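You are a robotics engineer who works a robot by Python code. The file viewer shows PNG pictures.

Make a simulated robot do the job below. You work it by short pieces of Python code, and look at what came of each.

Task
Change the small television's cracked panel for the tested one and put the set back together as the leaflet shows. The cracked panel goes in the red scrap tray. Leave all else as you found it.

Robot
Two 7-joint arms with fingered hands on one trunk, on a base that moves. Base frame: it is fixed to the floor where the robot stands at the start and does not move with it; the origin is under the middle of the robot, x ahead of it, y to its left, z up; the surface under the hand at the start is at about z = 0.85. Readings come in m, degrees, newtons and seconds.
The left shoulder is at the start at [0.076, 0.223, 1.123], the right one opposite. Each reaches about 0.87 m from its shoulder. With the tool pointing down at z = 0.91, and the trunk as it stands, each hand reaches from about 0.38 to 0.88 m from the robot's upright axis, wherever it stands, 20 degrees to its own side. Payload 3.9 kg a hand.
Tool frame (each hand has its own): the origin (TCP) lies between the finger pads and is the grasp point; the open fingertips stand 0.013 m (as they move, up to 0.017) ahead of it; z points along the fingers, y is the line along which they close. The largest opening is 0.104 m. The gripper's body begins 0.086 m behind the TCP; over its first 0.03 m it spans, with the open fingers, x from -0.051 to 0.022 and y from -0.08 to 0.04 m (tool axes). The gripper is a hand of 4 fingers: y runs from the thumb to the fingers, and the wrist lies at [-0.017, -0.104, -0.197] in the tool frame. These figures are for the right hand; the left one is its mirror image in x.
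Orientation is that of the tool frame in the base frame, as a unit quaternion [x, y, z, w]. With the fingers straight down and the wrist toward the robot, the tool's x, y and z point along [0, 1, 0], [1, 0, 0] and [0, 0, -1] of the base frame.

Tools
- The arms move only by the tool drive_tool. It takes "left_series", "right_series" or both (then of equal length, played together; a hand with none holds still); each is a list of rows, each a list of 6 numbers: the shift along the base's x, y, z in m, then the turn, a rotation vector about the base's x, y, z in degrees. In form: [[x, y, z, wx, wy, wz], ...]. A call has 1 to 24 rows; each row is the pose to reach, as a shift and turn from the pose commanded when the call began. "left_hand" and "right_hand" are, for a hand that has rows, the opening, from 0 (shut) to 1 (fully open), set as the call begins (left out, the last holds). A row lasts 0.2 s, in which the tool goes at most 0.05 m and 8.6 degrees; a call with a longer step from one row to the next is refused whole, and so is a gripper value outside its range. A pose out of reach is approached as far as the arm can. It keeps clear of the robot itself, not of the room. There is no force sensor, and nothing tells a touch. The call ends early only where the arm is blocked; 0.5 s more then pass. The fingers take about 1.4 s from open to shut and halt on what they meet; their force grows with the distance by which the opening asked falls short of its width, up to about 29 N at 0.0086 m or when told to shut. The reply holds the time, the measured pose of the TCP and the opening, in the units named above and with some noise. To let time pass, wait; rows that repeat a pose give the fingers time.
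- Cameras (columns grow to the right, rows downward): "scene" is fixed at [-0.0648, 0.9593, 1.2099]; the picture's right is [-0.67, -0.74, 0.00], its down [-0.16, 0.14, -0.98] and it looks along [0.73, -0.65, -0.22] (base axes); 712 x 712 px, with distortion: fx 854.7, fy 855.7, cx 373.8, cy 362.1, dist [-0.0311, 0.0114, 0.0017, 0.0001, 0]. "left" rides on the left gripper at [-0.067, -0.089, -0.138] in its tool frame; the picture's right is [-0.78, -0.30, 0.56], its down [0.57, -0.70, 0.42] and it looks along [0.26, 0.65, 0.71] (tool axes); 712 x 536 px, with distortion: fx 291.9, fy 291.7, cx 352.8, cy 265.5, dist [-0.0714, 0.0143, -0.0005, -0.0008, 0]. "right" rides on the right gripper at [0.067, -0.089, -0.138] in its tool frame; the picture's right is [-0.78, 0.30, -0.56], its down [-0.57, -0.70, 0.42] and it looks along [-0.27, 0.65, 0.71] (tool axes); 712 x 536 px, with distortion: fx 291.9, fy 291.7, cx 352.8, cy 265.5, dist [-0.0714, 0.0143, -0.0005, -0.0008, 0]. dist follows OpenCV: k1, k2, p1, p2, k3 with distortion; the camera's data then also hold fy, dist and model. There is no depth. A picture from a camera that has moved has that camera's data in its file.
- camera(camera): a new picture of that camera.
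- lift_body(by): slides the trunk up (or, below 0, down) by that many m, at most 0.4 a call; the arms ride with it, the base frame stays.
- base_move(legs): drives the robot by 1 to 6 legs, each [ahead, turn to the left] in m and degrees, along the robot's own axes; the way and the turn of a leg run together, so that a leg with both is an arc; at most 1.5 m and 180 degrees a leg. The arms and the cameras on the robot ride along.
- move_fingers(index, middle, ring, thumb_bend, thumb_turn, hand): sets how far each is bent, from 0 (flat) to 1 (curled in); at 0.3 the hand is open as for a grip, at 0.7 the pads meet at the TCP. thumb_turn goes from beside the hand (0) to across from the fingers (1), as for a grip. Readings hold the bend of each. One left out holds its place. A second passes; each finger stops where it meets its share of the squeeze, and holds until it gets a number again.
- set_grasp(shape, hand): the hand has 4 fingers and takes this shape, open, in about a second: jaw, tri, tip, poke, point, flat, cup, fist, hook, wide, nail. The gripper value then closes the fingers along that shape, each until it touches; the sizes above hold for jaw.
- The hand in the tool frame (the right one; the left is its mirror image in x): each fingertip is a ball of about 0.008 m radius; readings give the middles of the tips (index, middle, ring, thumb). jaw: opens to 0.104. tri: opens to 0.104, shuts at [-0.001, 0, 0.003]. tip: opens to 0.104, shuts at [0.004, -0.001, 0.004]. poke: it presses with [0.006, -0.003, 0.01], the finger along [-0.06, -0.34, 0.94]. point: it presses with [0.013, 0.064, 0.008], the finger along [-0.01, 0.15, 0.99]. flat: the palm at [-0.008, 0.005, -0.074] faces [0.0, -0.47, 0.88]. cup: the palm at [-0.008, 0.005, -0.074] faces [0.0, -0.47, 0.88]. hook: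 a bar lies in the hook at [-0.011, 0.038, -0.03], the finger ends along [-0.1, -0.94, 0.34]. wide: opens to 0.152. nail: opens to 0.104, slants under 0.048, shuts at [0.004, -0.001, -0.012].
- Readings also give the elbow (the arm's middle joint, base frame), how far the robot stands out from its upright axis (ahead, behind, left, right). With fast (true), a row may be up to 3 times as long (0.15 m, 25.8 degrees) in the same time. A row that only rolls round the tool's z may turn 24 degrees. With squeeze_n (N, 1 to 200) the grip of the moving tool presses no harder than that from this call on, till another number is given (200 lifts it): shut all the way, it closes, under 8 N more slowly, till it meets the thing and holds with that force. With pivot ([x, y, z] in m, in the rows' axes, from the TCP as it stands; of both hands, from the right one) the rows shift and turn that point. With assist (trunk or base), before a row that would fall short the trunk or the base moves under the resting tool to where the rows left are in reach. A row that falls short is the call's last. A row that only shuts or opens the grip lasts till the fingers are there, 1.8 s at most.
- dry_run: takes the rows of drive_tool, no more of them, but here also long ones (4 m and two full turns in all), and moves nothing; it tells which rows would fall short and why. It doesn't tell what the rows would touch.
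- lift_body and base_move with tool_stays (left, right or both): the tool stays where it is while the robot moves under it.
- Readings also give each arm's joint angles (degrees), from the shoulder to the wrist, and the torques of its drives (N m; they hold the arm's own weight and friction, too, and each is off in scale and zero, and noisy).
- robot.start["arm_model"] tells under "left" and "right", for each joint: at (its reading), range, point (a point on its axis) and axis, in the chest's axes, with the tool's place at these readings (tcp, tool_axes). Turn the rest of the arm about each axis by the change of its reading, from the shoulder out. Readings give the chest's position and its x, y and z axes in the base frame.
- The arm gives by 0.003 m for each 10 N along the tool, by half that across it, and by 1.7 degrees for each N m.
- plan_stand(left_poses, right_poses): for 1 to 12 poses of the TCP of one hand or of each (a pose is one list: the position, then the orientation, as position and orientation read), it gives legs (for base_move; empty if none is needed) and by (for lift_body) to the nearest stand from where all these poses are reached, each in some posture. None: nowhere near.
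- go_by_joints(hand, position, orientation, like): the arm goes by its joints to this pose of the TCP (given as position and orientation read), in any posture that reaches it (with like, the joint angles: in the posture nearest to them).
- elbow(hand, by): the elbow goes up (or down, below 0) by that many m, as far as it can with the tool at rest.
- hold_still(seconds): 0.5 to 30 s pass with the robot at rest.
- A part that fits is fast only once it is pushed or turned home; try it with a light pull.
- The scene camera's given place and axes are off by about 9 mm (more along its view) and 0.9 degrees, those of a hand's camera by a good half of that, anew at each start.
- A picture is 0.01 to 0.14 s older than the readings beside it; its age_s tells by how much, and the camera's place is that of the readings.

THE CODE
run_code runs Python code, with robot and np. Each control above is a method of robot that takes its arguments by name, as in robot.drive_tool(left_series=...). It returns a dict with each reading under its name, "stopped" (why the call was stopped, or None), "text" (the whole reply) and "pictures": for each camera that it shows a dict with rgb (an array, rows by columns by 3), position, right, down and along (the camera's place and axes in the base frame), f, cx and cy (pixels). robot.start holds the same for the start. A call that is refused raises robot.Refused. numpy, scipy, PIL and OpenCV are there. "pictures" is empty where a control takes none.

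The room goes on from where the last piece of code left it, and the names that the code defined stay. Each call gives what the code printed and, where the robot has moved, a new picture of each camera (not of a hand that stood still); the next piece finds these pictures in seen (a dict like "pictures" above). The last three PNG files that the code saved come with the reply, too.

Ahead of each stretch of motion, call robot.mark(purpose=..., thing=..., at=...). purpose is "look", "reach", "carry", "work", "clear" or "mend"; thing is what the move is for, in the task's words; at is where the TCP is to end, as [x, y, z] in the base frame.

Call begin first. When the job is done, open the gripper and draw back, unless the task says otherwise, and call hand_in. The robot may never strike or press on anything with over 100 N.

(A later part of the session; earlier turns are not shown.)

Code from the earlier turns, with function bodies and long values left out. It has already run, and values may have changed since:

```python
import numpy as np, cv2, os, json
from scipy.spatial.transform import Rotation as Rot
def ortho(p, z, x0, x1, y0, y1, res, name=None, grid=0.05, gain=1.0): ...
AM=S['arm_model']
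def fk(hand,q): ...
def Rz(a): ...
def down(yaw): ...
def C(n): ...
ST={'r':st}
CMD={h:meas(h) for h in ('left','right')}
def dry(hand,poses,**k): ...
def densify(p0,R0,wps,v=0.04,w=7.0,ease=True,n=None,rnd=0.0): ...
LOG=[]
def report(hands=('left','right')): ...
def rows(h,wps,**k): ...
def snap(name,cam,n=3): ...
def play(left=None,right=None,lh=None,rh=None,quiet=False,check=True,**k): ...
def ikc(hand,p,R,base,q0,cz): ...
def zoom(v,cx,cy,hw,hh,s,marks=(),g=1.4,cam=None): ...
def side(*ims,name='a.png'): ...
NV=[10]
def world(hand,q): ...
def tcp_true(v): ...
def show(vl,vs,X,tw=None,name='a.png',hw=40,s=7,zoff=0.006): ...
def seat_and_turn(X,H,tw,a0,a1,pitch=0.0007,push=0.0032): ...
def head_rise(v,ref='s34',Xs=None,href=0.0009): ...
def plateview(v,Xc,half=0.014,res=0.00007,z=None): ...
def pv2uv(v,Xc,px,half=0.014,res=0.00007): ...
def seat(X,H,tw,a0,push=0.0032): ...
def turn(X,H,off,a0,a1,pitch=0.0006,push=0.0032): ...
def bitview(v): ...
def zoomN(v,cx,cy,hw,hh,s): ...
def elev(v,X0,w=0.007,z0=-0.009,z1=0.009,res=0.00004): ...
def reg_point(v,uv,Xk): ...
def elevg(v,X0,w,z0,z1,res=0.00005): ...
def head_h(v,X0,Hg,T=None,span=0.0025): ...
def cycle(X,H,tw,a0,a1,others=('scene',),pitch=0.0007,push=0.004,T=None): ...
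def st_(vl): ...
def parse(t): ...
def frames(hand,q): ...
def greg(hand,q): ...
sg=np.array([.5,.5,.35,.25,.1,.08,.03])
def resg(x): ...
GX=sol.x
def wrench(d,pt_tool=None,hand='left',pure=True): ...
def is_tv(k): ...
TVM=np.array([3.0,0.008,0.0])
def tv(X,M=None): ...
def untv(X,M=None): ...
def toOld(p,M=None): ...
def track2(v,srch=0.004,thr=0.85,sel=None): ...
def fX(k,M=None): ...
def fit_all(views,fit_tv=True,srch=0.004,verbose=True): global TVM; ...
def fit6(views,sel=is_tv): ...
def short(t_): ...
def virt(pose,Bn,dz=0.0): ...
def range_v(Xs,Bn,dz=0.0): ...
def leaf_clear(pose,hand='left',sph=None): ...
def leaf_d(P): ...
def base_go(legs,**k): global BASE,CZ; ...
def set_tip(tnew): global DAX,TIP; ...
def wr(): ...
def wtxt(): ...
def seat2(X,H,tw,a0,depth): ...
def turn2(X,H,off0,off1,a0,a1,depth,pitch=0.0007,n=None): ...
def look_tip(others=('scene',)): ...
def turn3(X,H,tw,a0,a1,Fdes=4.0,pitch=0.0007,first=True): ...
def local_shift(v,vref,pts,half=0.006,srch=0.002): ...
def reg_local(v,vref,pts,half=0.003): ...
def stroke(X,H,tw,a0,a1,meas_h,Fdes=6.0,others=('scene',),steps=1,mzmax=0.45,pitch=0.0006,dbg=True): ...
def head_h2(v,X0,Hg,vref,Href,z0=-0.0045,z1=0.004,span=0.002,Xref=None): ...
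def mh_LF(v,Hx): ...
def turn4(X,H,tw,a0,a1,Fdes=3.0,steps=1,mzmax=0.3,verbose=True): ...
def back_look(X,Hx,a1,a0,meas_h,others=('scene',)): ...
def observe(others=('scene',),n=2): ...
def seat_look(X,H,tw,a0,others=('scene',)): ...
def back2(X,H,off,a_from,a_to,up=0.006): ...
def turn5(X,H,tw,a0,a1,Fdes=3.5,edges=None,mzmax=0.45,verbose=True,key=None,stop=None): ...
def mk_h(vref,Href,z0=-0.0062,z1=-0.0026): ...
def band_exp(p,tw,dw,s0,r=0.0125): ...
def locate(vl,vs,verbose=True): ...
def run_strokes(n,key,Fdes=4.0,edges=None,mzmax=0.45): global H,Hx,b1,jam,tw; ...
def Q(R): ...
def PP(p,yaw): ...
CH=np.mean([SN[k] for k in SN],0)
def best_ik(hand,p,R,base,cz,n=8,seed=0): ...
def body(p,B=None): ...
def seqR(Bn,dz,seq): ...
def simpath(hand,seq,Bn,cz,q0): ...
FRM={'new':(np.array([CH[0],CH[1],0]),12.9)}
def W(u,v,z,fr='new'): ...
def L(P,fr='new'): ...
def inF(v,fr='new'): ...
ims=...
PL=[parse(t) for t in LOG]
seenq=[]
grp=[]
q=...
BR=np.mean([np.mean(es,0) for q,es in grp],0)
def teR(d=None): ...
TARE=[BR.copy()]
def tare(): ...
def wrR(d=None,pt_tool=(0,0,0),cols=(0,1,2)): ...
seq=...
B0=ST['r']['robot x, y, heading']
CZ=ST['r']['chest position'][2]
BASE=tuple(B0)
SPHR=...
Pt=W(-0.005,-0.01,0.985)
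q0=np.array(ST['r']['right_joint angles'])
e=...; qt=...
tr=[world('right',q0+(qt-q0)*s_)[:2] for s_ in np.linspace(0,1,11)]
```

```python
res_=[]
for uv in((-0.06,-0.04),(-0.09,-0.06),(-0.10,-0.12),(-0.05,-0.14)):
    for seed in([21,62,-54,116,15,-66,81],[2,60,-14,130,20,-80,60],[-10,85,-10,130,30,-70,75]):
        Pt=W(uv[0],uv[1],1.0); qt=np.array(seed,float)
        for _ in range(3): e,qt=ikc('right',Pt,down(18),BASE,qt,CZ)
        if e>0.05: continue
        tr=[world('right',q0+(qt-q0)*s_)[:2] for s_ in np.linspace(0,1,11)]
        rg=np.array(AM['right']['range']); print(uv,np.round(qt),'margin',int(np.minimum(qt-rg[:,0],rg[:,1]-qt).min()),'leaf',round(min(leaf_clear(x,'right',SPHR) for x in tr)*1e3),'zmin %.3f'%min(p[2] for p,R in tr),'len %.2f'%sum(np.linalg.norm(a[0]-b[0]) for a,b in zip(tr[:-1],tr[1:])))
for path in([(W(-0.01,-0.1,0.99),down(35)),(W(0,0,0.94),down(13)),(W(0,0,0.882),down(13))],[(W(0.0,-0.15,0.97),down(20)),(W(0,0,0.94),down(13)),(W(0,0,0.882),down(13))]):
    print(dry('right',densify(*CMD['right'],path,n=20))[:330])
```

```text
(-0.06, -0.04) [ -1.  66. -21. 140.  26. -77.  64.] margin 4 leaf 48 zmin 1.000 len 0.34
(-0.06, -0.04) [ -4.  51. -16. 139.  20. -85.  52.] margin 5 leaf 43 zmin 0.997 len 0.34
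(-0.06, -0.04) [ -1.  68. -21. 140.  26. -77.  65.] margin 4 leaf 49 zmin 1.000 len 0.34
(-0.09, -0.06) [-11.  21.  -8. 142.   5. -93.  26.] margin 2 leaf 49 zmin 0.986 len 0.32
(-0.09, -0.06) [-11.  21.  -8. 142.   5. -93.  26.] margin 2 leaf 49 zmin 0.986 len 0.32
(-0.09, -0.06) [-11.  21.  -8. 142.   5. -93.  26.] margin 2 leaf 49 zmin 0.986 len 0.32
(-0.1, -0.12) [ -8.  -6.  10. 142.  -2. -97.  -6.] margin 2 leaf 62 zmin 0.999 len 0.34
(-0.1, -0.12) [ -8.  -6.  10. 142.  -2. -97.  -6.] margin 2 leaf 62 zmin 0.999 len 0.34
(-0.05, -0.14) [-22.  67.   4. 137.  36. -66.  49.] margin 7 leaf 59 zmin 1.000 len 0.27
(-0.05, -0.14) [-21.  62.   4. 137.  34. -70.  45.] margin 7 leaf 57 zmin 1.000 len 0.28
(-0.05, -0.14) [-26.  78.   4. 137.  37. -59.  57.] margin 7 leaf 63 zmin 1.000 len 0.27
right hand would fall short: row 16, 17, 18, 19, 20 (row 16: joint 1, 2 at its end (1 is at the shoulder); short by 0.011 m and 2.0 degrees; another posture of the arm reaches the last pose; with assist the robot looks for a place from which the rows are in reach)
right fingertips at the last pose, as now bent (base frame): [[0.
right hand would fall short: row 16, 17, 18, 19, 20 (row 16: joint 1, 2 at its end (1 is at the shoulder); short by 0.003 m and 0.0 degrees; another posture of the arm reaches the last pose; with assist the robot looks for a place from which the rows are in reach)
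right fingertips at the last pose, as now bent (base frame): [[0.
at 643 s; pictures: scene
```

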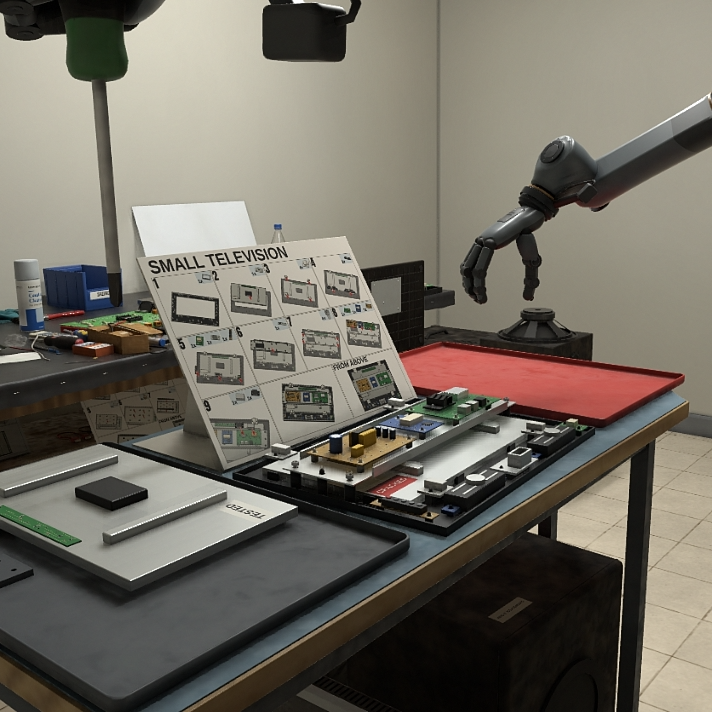

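```python
def other(rr):
    ST['r']=rr; LOG.append(rr['text'])
    if rr['stopped']: print(rr['text']); raise RuntimeError('stopped')
    return rr
Pt=W(-0.045,-0.13,0.995); qt=np.array([-21,62,4,137,34,-70,45.])
for _ in range(3): e,qt=ikc('right',Pt,down(18),BASE,qt,CZ)
robot.mark(purpose='reach',thing='chassis',at=[float(a) for a in W(0,0,0.882)])
other(robot.go_by_joints(hand='right',position=[float(a) for a in Pt],orientation=Q(down(18)),like=[float(a) for a in qt])); CMD['right']=(Pt,down(18))
other(robot.set_grasp(shape='wide',hand='right')); report(['right']); print(ST['r']['right_fingertips'],ST['r']['right_bend'],np.round(teR(),2))
seq=[(W(0,0,0.94),down(13)),(W(0,0,0.882),down(13)),(W(-0.015,0,0.96),down(13)),(np.array((0.58,0.36,0.95)),down(12)),(np.array((0.51,0.59,0.93)),down(9)),(np.array((0.51,0.59,0.869)),down(9))]
print(dry('right',densify(*CMD['right'],seq,n=24))[:330])
NV[0]=125; snap('r125','right',4); snap('s125','scene',2); fit_all(['r125'],fit_tv=False)
ortho(inF('r125'),0.889,-0.2,0.16,-0.23,0.23,0.0004,grid=0.02,gain=1.3,name='a.png');
```

```text
right p [0.6893 0.0635 0.9948] err mm [ 0.2  1.2 -0.2] deg [-0.03  0.16 -0.27] w 0.1429 q [-18.6, 62.5, 1.1, 135.3, 33.6, -69.1, 46.7] tq [6.34, 8.81, 8.14, 3.07, -1.39, 0.58, 0.04]
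t 646.8 stopped None chest [0.1164, 0.1727, 1.2771]
[[0.0145, 0.0806, -0.0128], [-0.011, 0.0803, -0.01], [-0.0371, 0.0803, -0.0142], [0.0, -0.0811, -0.0101]] [0.15, 0.18, 0.15, 0.0, 0.96] [ 0.98  0.83  0.7  -1.27 -0.18  0.09  0.04]
every row is in reach
right fingertips at the last pose, as now bent (base frame): [[0.589, 0.618, 0.883], [0.595, 0.592, 0.882], [0.598, 0.566, 0.886], [0.428, 0.577, 0.882]]
r125 tv 18 med 1.02 static 32 med 0.10 (array([ 0.8, -0.2,  0.2]), array([ 0.12,  0.2 , -0.01]))
TVM [ 2.6222  0.0097 -0.003 ]
at 647 s; pictures: scene, right, a.png
```

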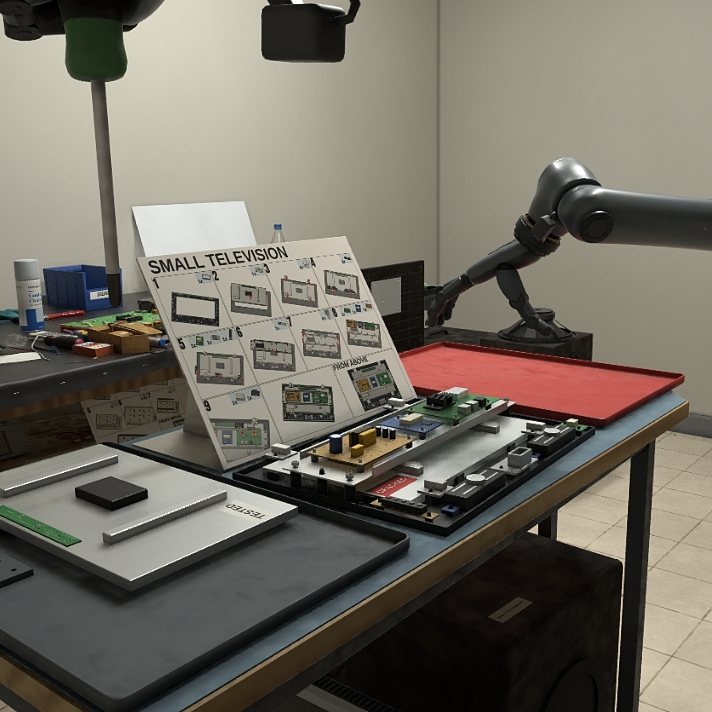

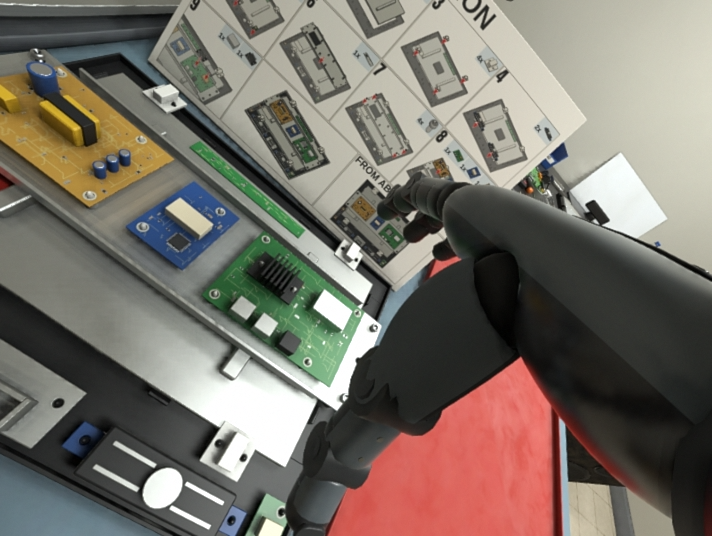

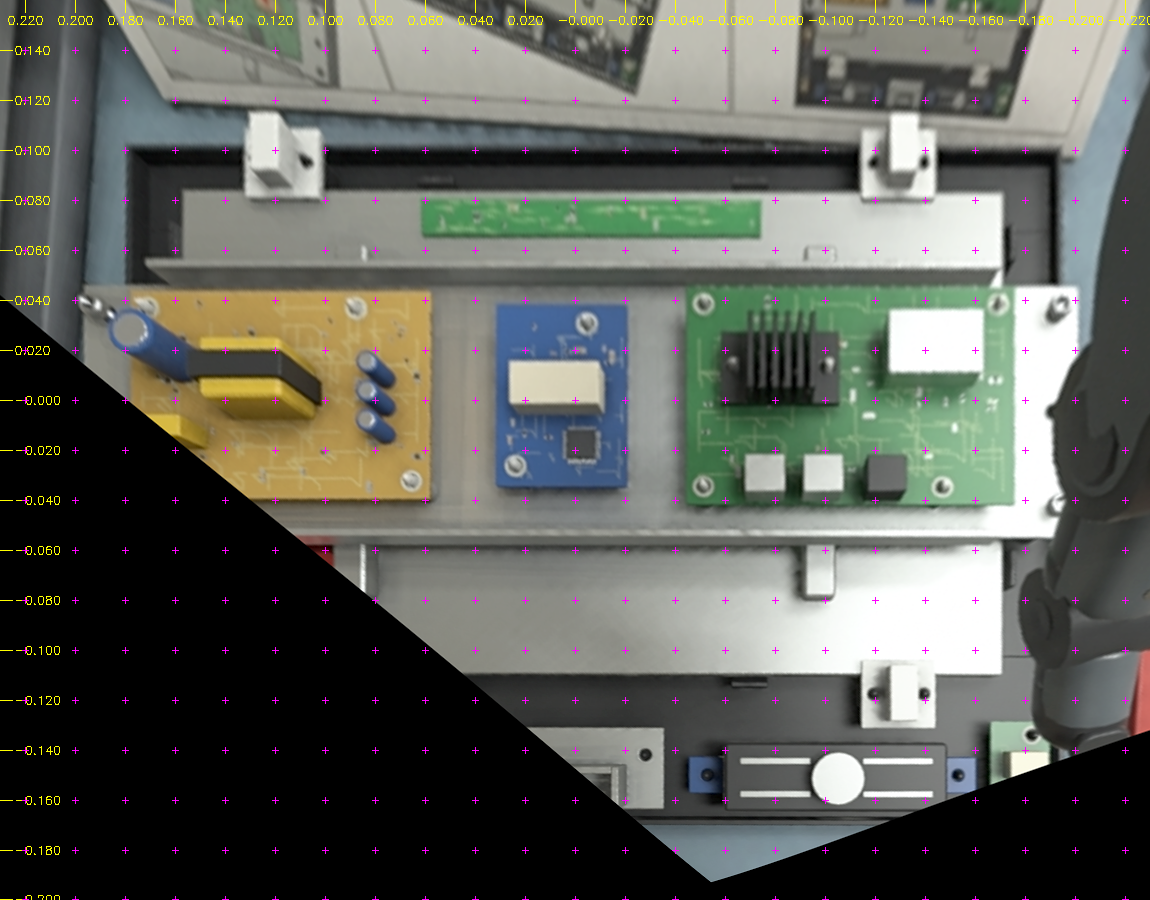

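```python
G0=W(0.0005,0.002,0.8815); RG=down(12.9)
play(right=rows('right',[(W(0,-0.005,0.935),RG,0.03),(G0+[0,0,0.012],RG,0.014),(G0,RG,0.006)],rnd=0.6),rh=0.86)
print(ST['r']['right_fingertips'],np.round(teR(),2)); tare()
NV[0]=126; snap('r126','right',3); snap('s126','scene',3); fit_all(['r126'],fit_tv=False)
pt,Rt=tcp_true('r126'); print('tcp in set',np.round(L(pt),4),[np.round(L(pt+Rt@np.array(f_)),4).tolist() for f_ in ST['r']['right_fingertips']])
side(zoom('s126',430,400,70,55,8),name='a.png')
```

```text
right p [0.7034 0.2011 0.8809] err mm [-0.5 -0.  -0.6] deg [-0.09  0.07  0.17] w 0.1306 q [7.4, 45.1, -34.6, 113.6, 8.4, -71.3, 62.4] tq [10.33, 5.36, 7.08, 5.78, -1.51, 0.44, 0.05]
t 649.7 stopped None chest [0.1164, 0.1729, 1.277]
[[0.0144, 0.0715, -0.0061], [-0.0102, 0.0726, -0.0055], [-0.0357, 0.0729, -0.0085], [0.0001, -0.0706, -0.0037]] [ 0.89  0.27  0.7  -0.36 -0.21  0.11  0.05]
r126 tv 16 med 1.29 static 22 med 0.20 (array([ 0.3,  0.8, -0.6]), array([-0.03,  0.21, -0.01]))
TVM [ 2.6222  0.0097 -0.003 ]
tcp in set [3.000e-04 2.700e-03 8.818e-01] [[0.0718, 0.0175, 0.8877], [0.073, -0.0071, 0.887], [0.0734, -0.0326, 0.89], [-0.0703, 0.0025, 0.8857]]
at 650 s; pictures: scene, right, a.png
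```

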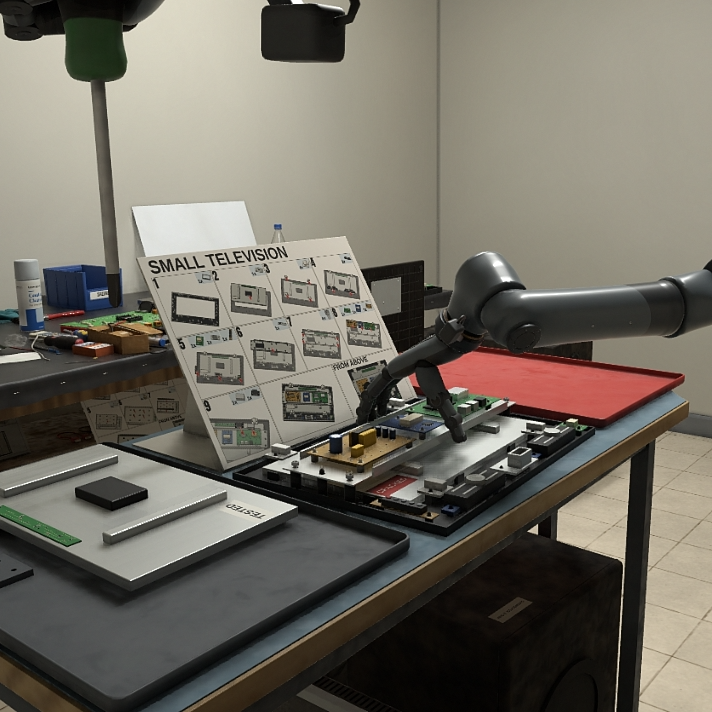

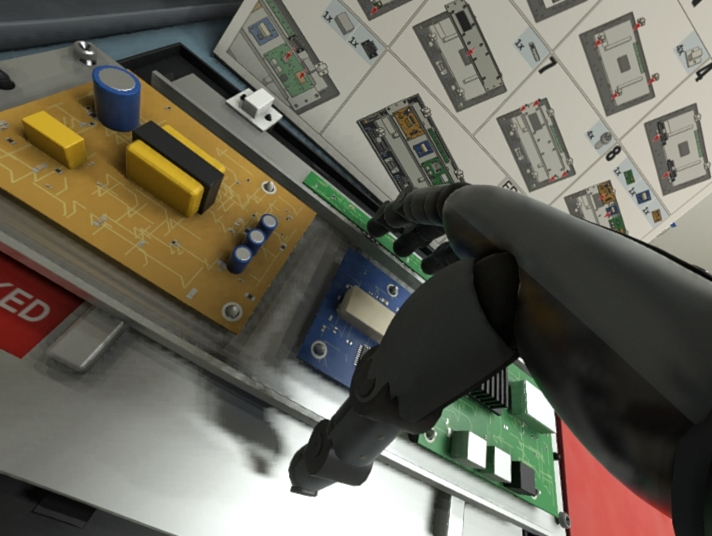

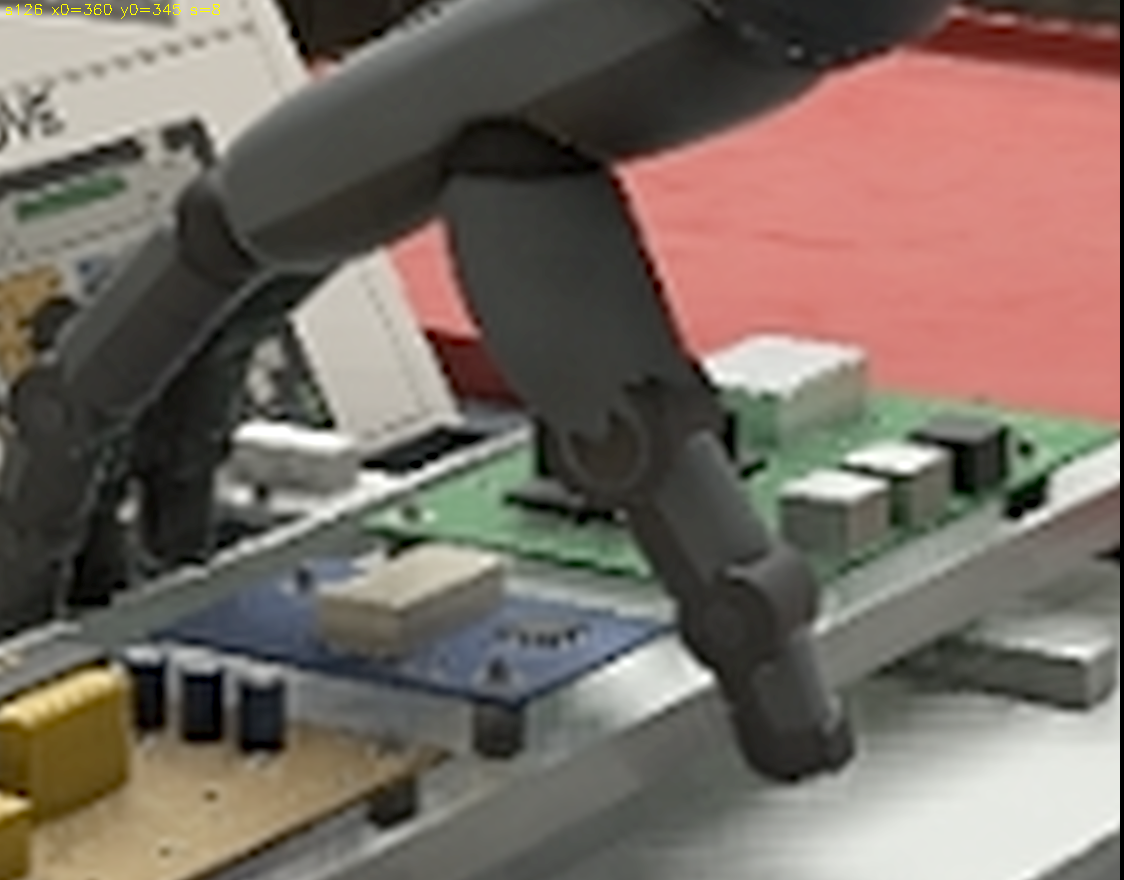

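```python
play(right=[CMD['right']],rh=0.55,squeeze_n=20,check=False)
print(ST['r']['right_fingertips'],ST['r']['right_bend'],np.round(wrR(),1))
NV[0]=127; snap('r127','right',4); snap('s127','scene',4); fit_all(['r127'],fit_tv=False)
pt,Rt=tcp_true('r127'); print('tcp in set',np.round(L(pt),4),[np.round(L(pt+Rt@np.array(f_)),4).tolist() for f_ in ST['r']['right_fingertips']])
side(zoom('s127',430,400,70,55,8),name='a.png')
```

```text
right p [0.703  0.2009 0.8843] err mm [-0.9 -0.2  2.8] deg [0.16 0.02 0.26] w 0.1046 q [7.5, 45.1, -34.5, 113.8, 8.5, -71.3, 62.4] tq [8.76, 5.61, 5.46, 4.6, -0.92, 0.28, -0.04]
t 651.2 stopped None chest [0.1161, 0.1726, 1.2771]
[[0.0122, 0.0589, 0.003], [-0.0111, 0.057, 0.0037], [-0.0344, 0.0562, 0.0001], [-0.0013, -0.0642, -0.0003]] [0.3, 0.32, 0.33, 0.36, 0.97] [ 0.3 -0.1  4.1  0.   0.   0. ]
r127 tv 16 med 1.29 static 24 med 0.19 (array([-1.6,  1.8, -0.7]), array([-0.01, -0.07, -0.01]))
TVM [ 2.6222  0.0097 -0.003 ]
tcp in set [0.0011 0.0032 0.8837] [[0.06, 0.0155, 0.8807], [0.0582, -0.0078, 0.8799], [0.0574, -0.0311, 0.8834], [-0.0631, 0.0017, 0.884]]
at 651 s; pictures: scene, right, a.png
```

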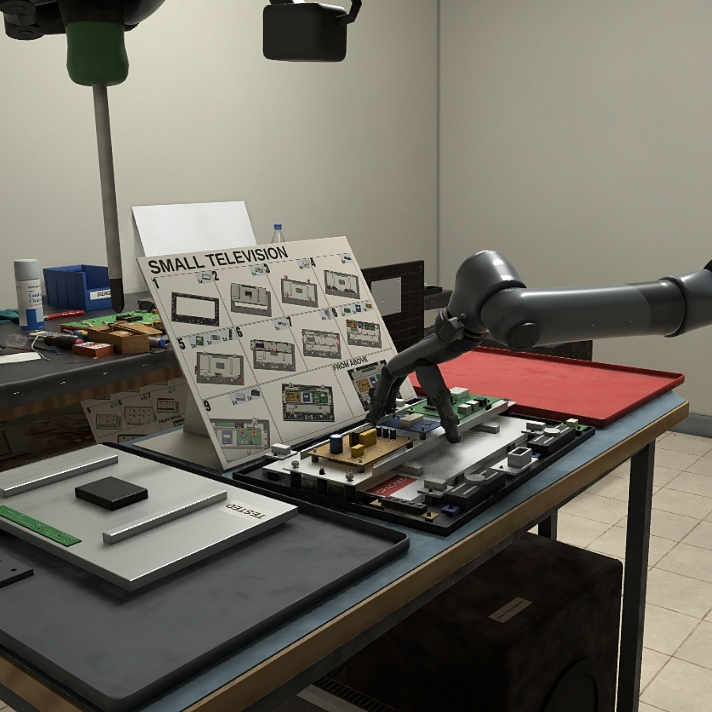

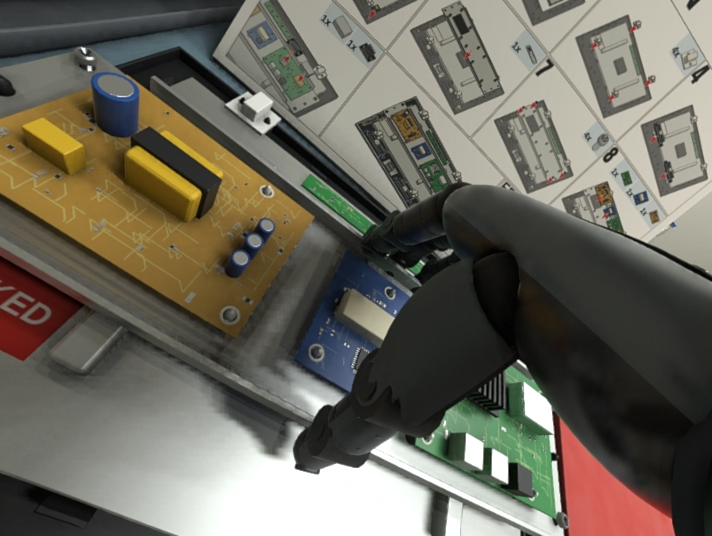

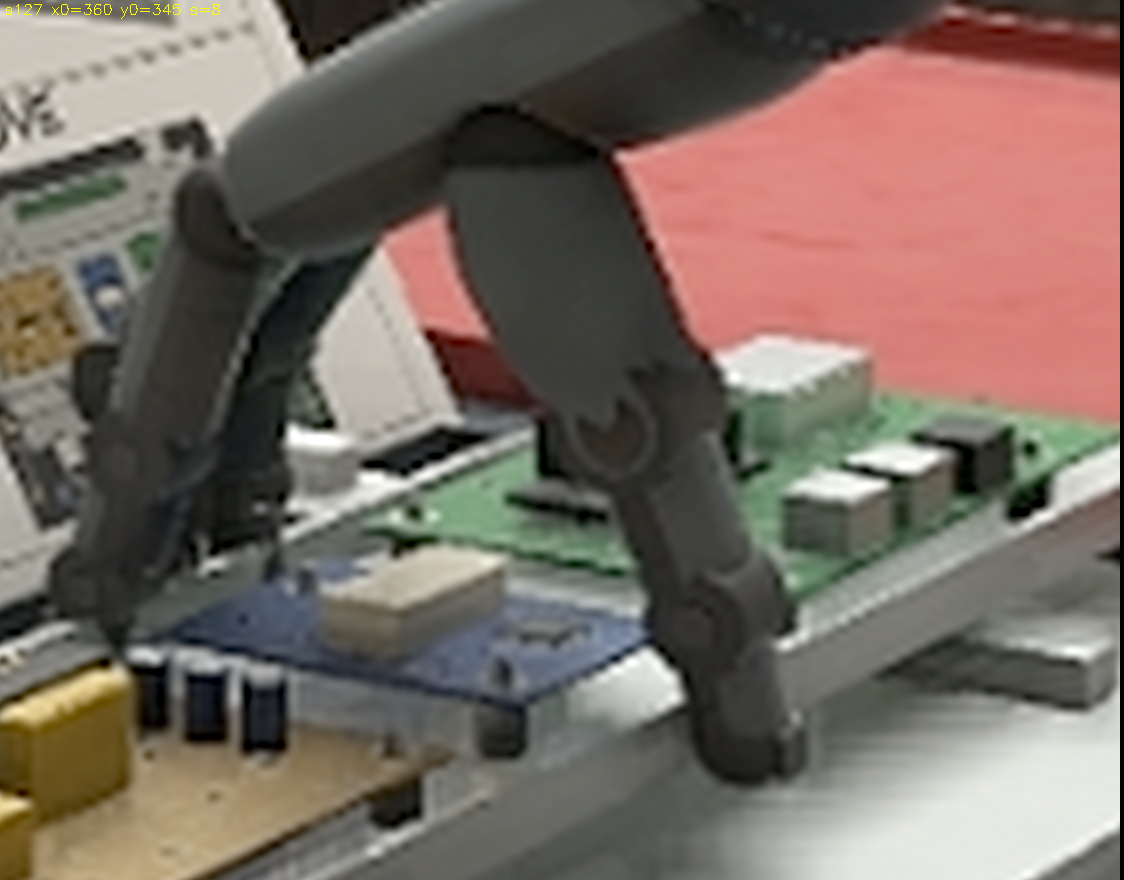

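```python
robot.mark(purpose='carry',thing='chassis',at=[0.51,0.59,0.869])
play(right=[(G0+[0,0,dz],RG) for dz in(0.0025,0.005,0.007,0.009,0.0105)],check=False)
print(ST['r']['right_fingertips'],np.round(wrR(),1))
NV[0]=128; snap('r128','right',3); snap('s128','scene',3); fit_all(['r128'],fit_tv=False,verbose=False)
side(zoom('s127',320,475,60,30,8),zoom('s128',320,475,60,30,8),name='a.png')
side(zoom('s127',480,420,60,35,8),zoom('s128',480,420,60,35,8),name='b.png')
```

```text
right p [0.7022 0.2017 0.8915] err mm [-1.7  0.6 -0.5] deg [-0.04  0.32  0.26] w 0.1032 q [7.8, 45.5, -33.8, 114.9, 9.7, -72.7, 61.8] tq [11.76, 6.11, 7.95, 6.08, -1.73, 0.62, 0.03]
t 652.7 stopped None chest [0.1165, 0.1726, 1.2771]
[[0.0121, 0.058, 0.0027], [-0.0111, 0.057, 0.0037], [-0.0344, 0.0562, 0.0001], [0.0007, -0.062, 0.0007]] [-0.7 -0.  -1.5  0.   0.   0. ]
at 653 s; pictures: scene, right, a.png, b.png
```

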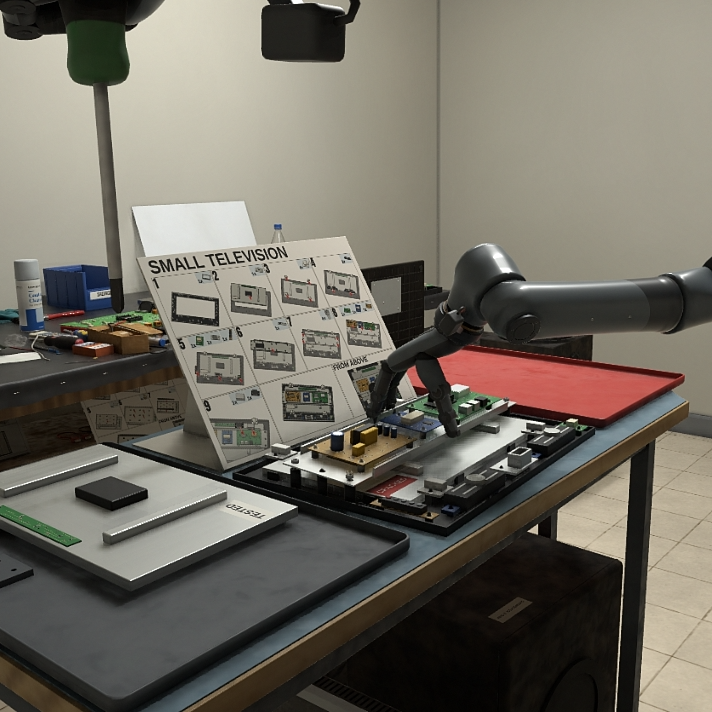

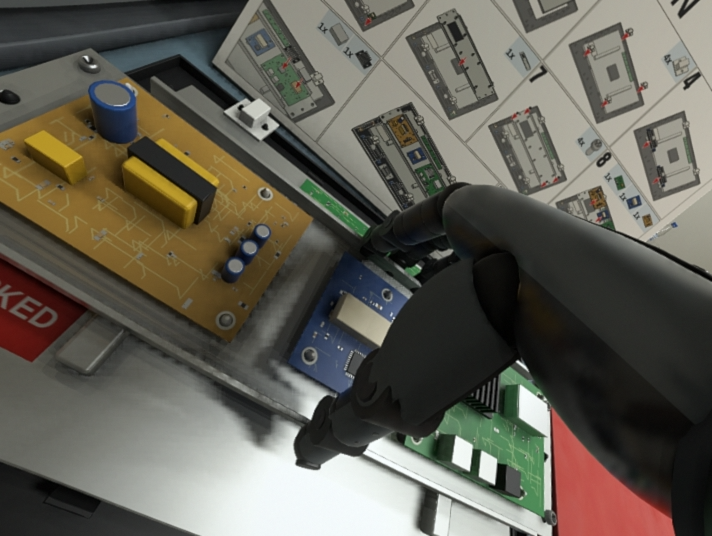

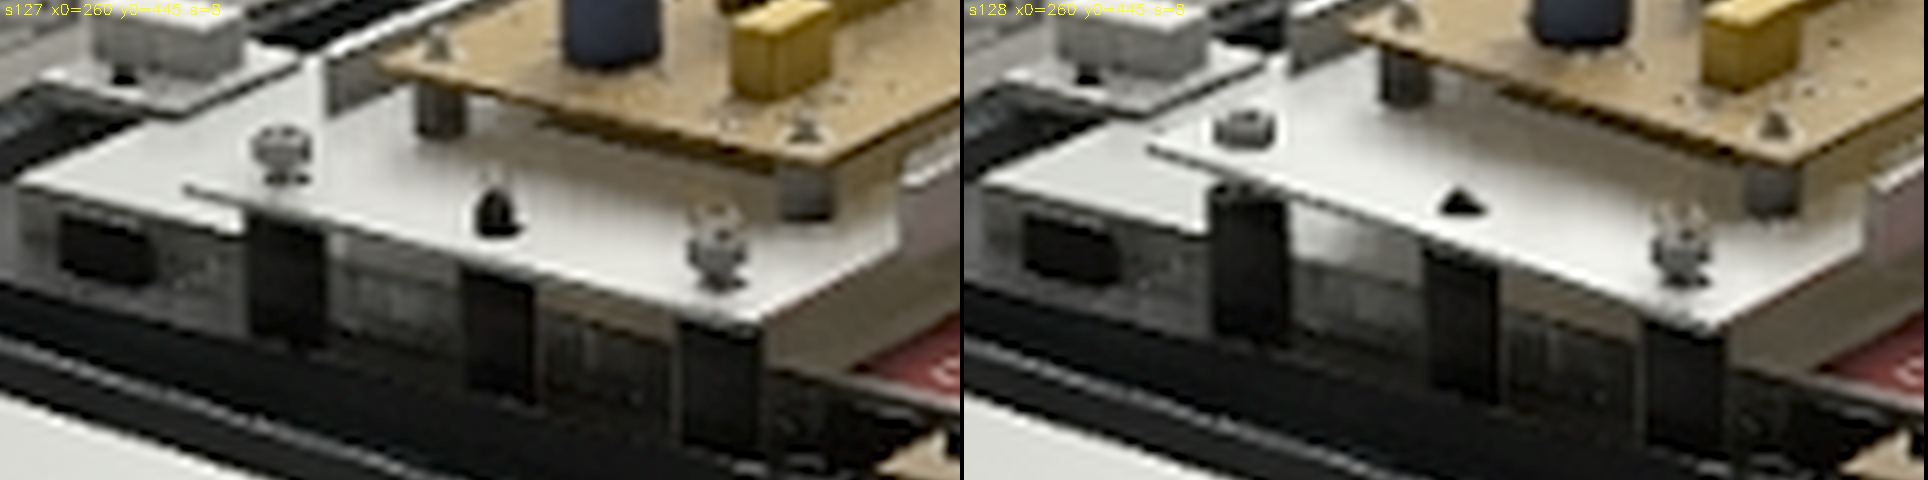

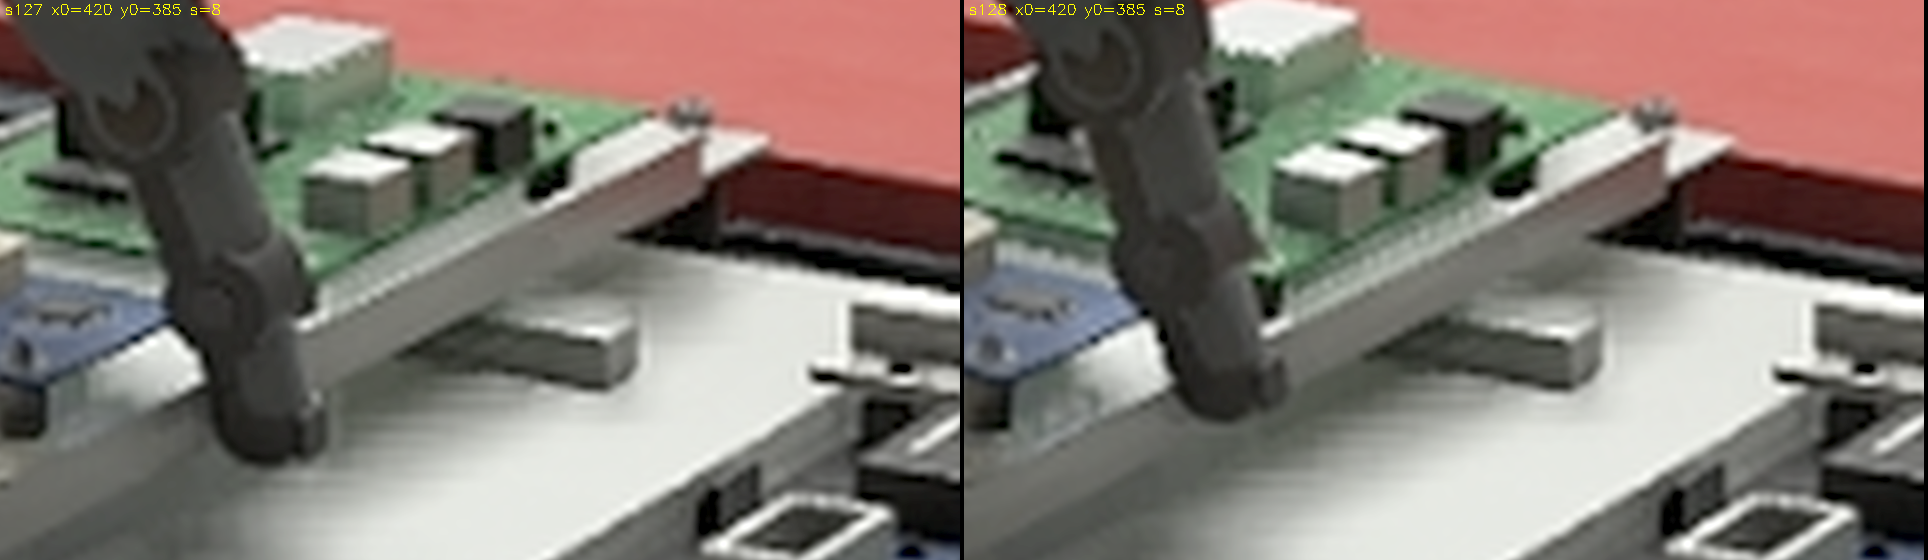

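```python
robot.mark(purpose='mend',thing='chassis',at=[float(a) for a in W(-0.008,0.002,0.880)])
play(right=[(G0+[0,0,dz],RG) for dz in(0.008,0.0055,0.0035)],check=False,squeeze_n=200)
def fingers(hand='right',**k):
    rr=other(robot.move_fingers(hand=hand,**k)); print(rr['time_s'],rr[hand+'_bend'],rr[hand+'_fingertips'],rr[hand+'_width']); return rr
fingers(index=0.16,middle=0.16,ring=0.16,thumb_bend=0.22,thumb_turn=1.0)
NV[0]=129; snap('r129','right',3); snap('s129','scene',4); fit_all(['r129'],fit_tv=False,verbose=False)
side(zoom('s127',320,475,60,30,8),zoom('s129',320,475,60,30,8),name='a.png')
side(zoom('s129',430,400,70,55,8),name='b.png')
```

```text
right p [0.704  0.2029 0.8908] err mm [0.1 1.8 5.8] deg [-0.    0.73  0.01] w 0.1001 q [8.7, 46.0, -34.5, 114.4, 10.6, -72.7, 62.4] tq [8.09, 4.32, 4.3, 2.25, -0.73, 0.42, -0.22]
t 653.7 stopped None chest [0.1143, 0.1746, 1.2758]
655.0 [0.16, 0.16, 0.16, 0.26, 0.97] [[0.0128, 0.0771, -0.0073], [-0.0112, 0.0818, -0.0022], [-0.0378, 0.0783, -0.0079], [-0.0007, -0.0679, -0.002]] 0.1304
at 655 s; pictures: scene, right, a.png, b.png
```

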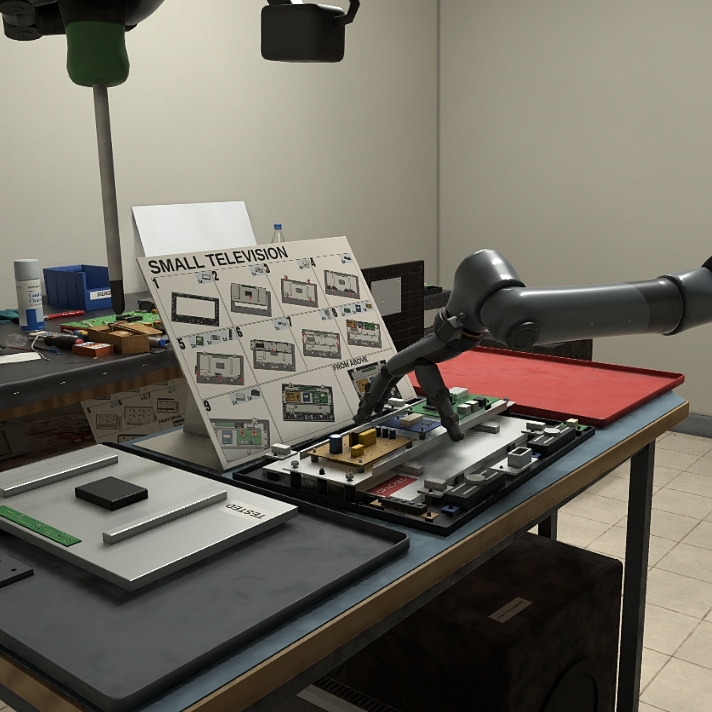

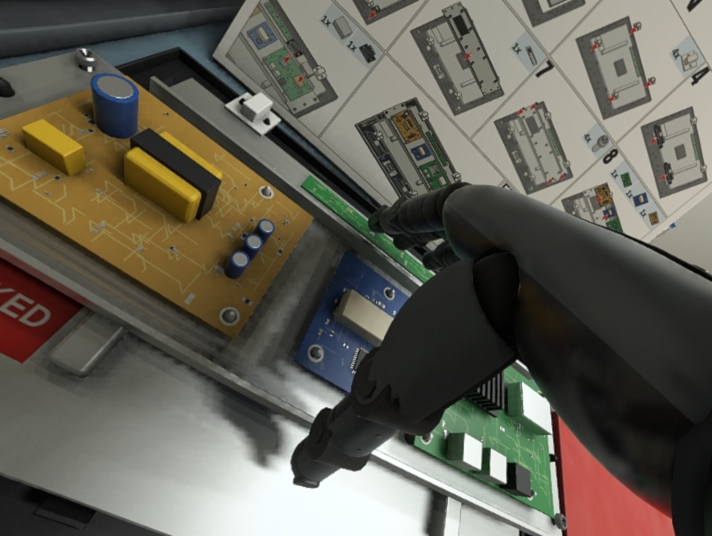

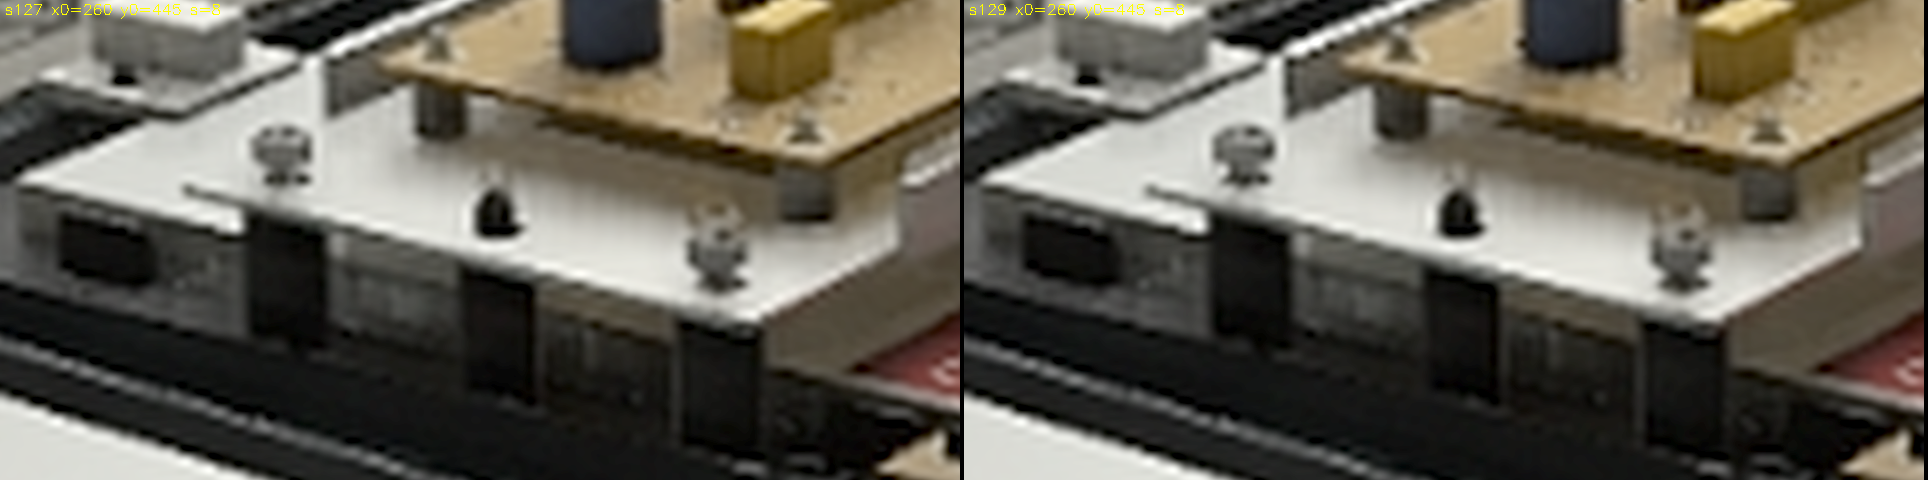

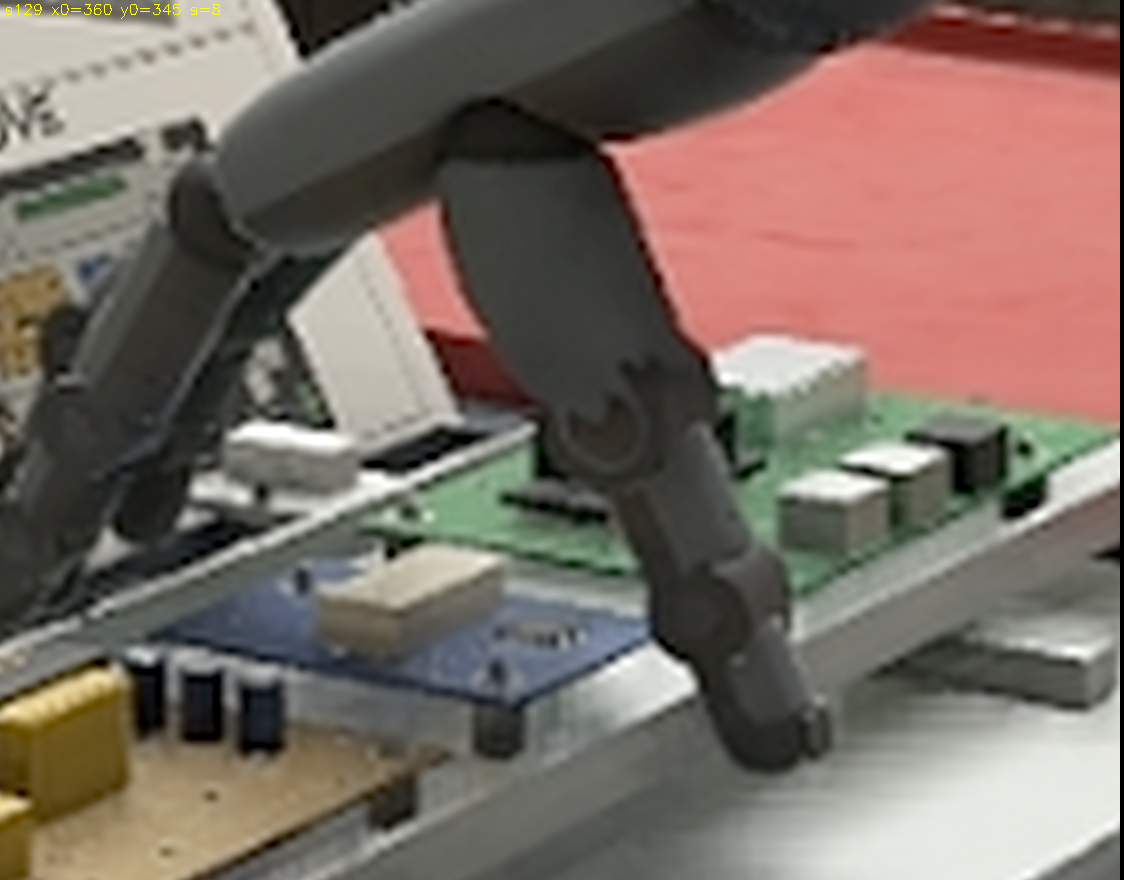

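```python
def Rv(a,yaw=12.9): return Rot.from_rotvec(np.radians(a)*(Rz(yaw)@np.array([0,1.,0]))).as_matrix()
RG=Rv(4.0)@down(12.9); G0=W(-0.0125,0.002,0.8797)
other(robot.set_grasp(shape='wide',hand='right')); print(ST['r']['right_fingertips'])
play(right=rows('right',[(G0,RG)],n=3),check=False,quiet=True); tare(); report(['right'])
play(right=[CMD['right']],rh=0.0,squeeze_n=200,check=False)
print(ST['r']['right_fingertips'],ST['r']['right_bend'],np.round(wrR(),1))
NV[0]=130; snap('r130','right',4); snap('s130','scene',4); fit_all(['r130'],fit_tv=False,verbose=False)
pt,Rt=tcp_true('r130'); print('tcp in set',np.round(L(pt),4),[np.round(L(pt+Rt@np.array(f_)),4).tolist() for f_ in ST['r']['right_fingertips']])
side(zoom('s130',425,400,70,55,8),zoom('s124',505,265,50,55,7),name='a.png')
```

```text
[[0.0133, 0.0776, -0.0083], [-0.0109, 0.083, -0.0048], [-0.0371, 0.0787, -0.0104], [0.0, -0.0733, -0.005]]
right p [0.6915 0.1994 0.8783] err mm [ 0.2  1.2 -1.4] deg [0.1  0.25 0.1 ] w 0.1513 q [8.0, 45.9, -34.6, 114.7, 13.0, -74.1, 61.7] tq [11.25, 6.57, 7.14, 5.05, -1.49, 0.31, -0.02]
t 657.3 stopped None chest [0.1165, 0.1726, 1.2754]
right p [0.6917 0.1995 0.8783] err mm [ 0.4  1.3 -1.4] deg [0.03 0.16 0.26] w 0.1252 q [8.1, 45.9, -34.6, 114.7, 13.0, -74.1, 61.7] tq [11.0, 5.77, 6.98, 5.12, -1.45, 0.33, -0.03]
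t 662.8 stopped None chest [0.1165, 0.1728, 1.2754]
[[0.0146, 0.0727, -0.0061], [-0.0109, 0.0722, -0.0031], [-0.0357, 0.0698, -0.0057], [-0.0003, -0.0657, -0.0015]] [0.22, 0.23, 0.23, 0.01, 0.97] [ 0.4 -0.2  0.1  0.   0.   0. ]
tcp in set [-0.0108  0.0032  0.879 ] [[0.0621, 0.018, 0.8799], [0.0615, -0.0074, 0.8769], [0.0593, -0.0323, 0.8796], [-0.0762, 0.0028, 0.8852]]
at 667 s; pictures: scene, right, a.png
```

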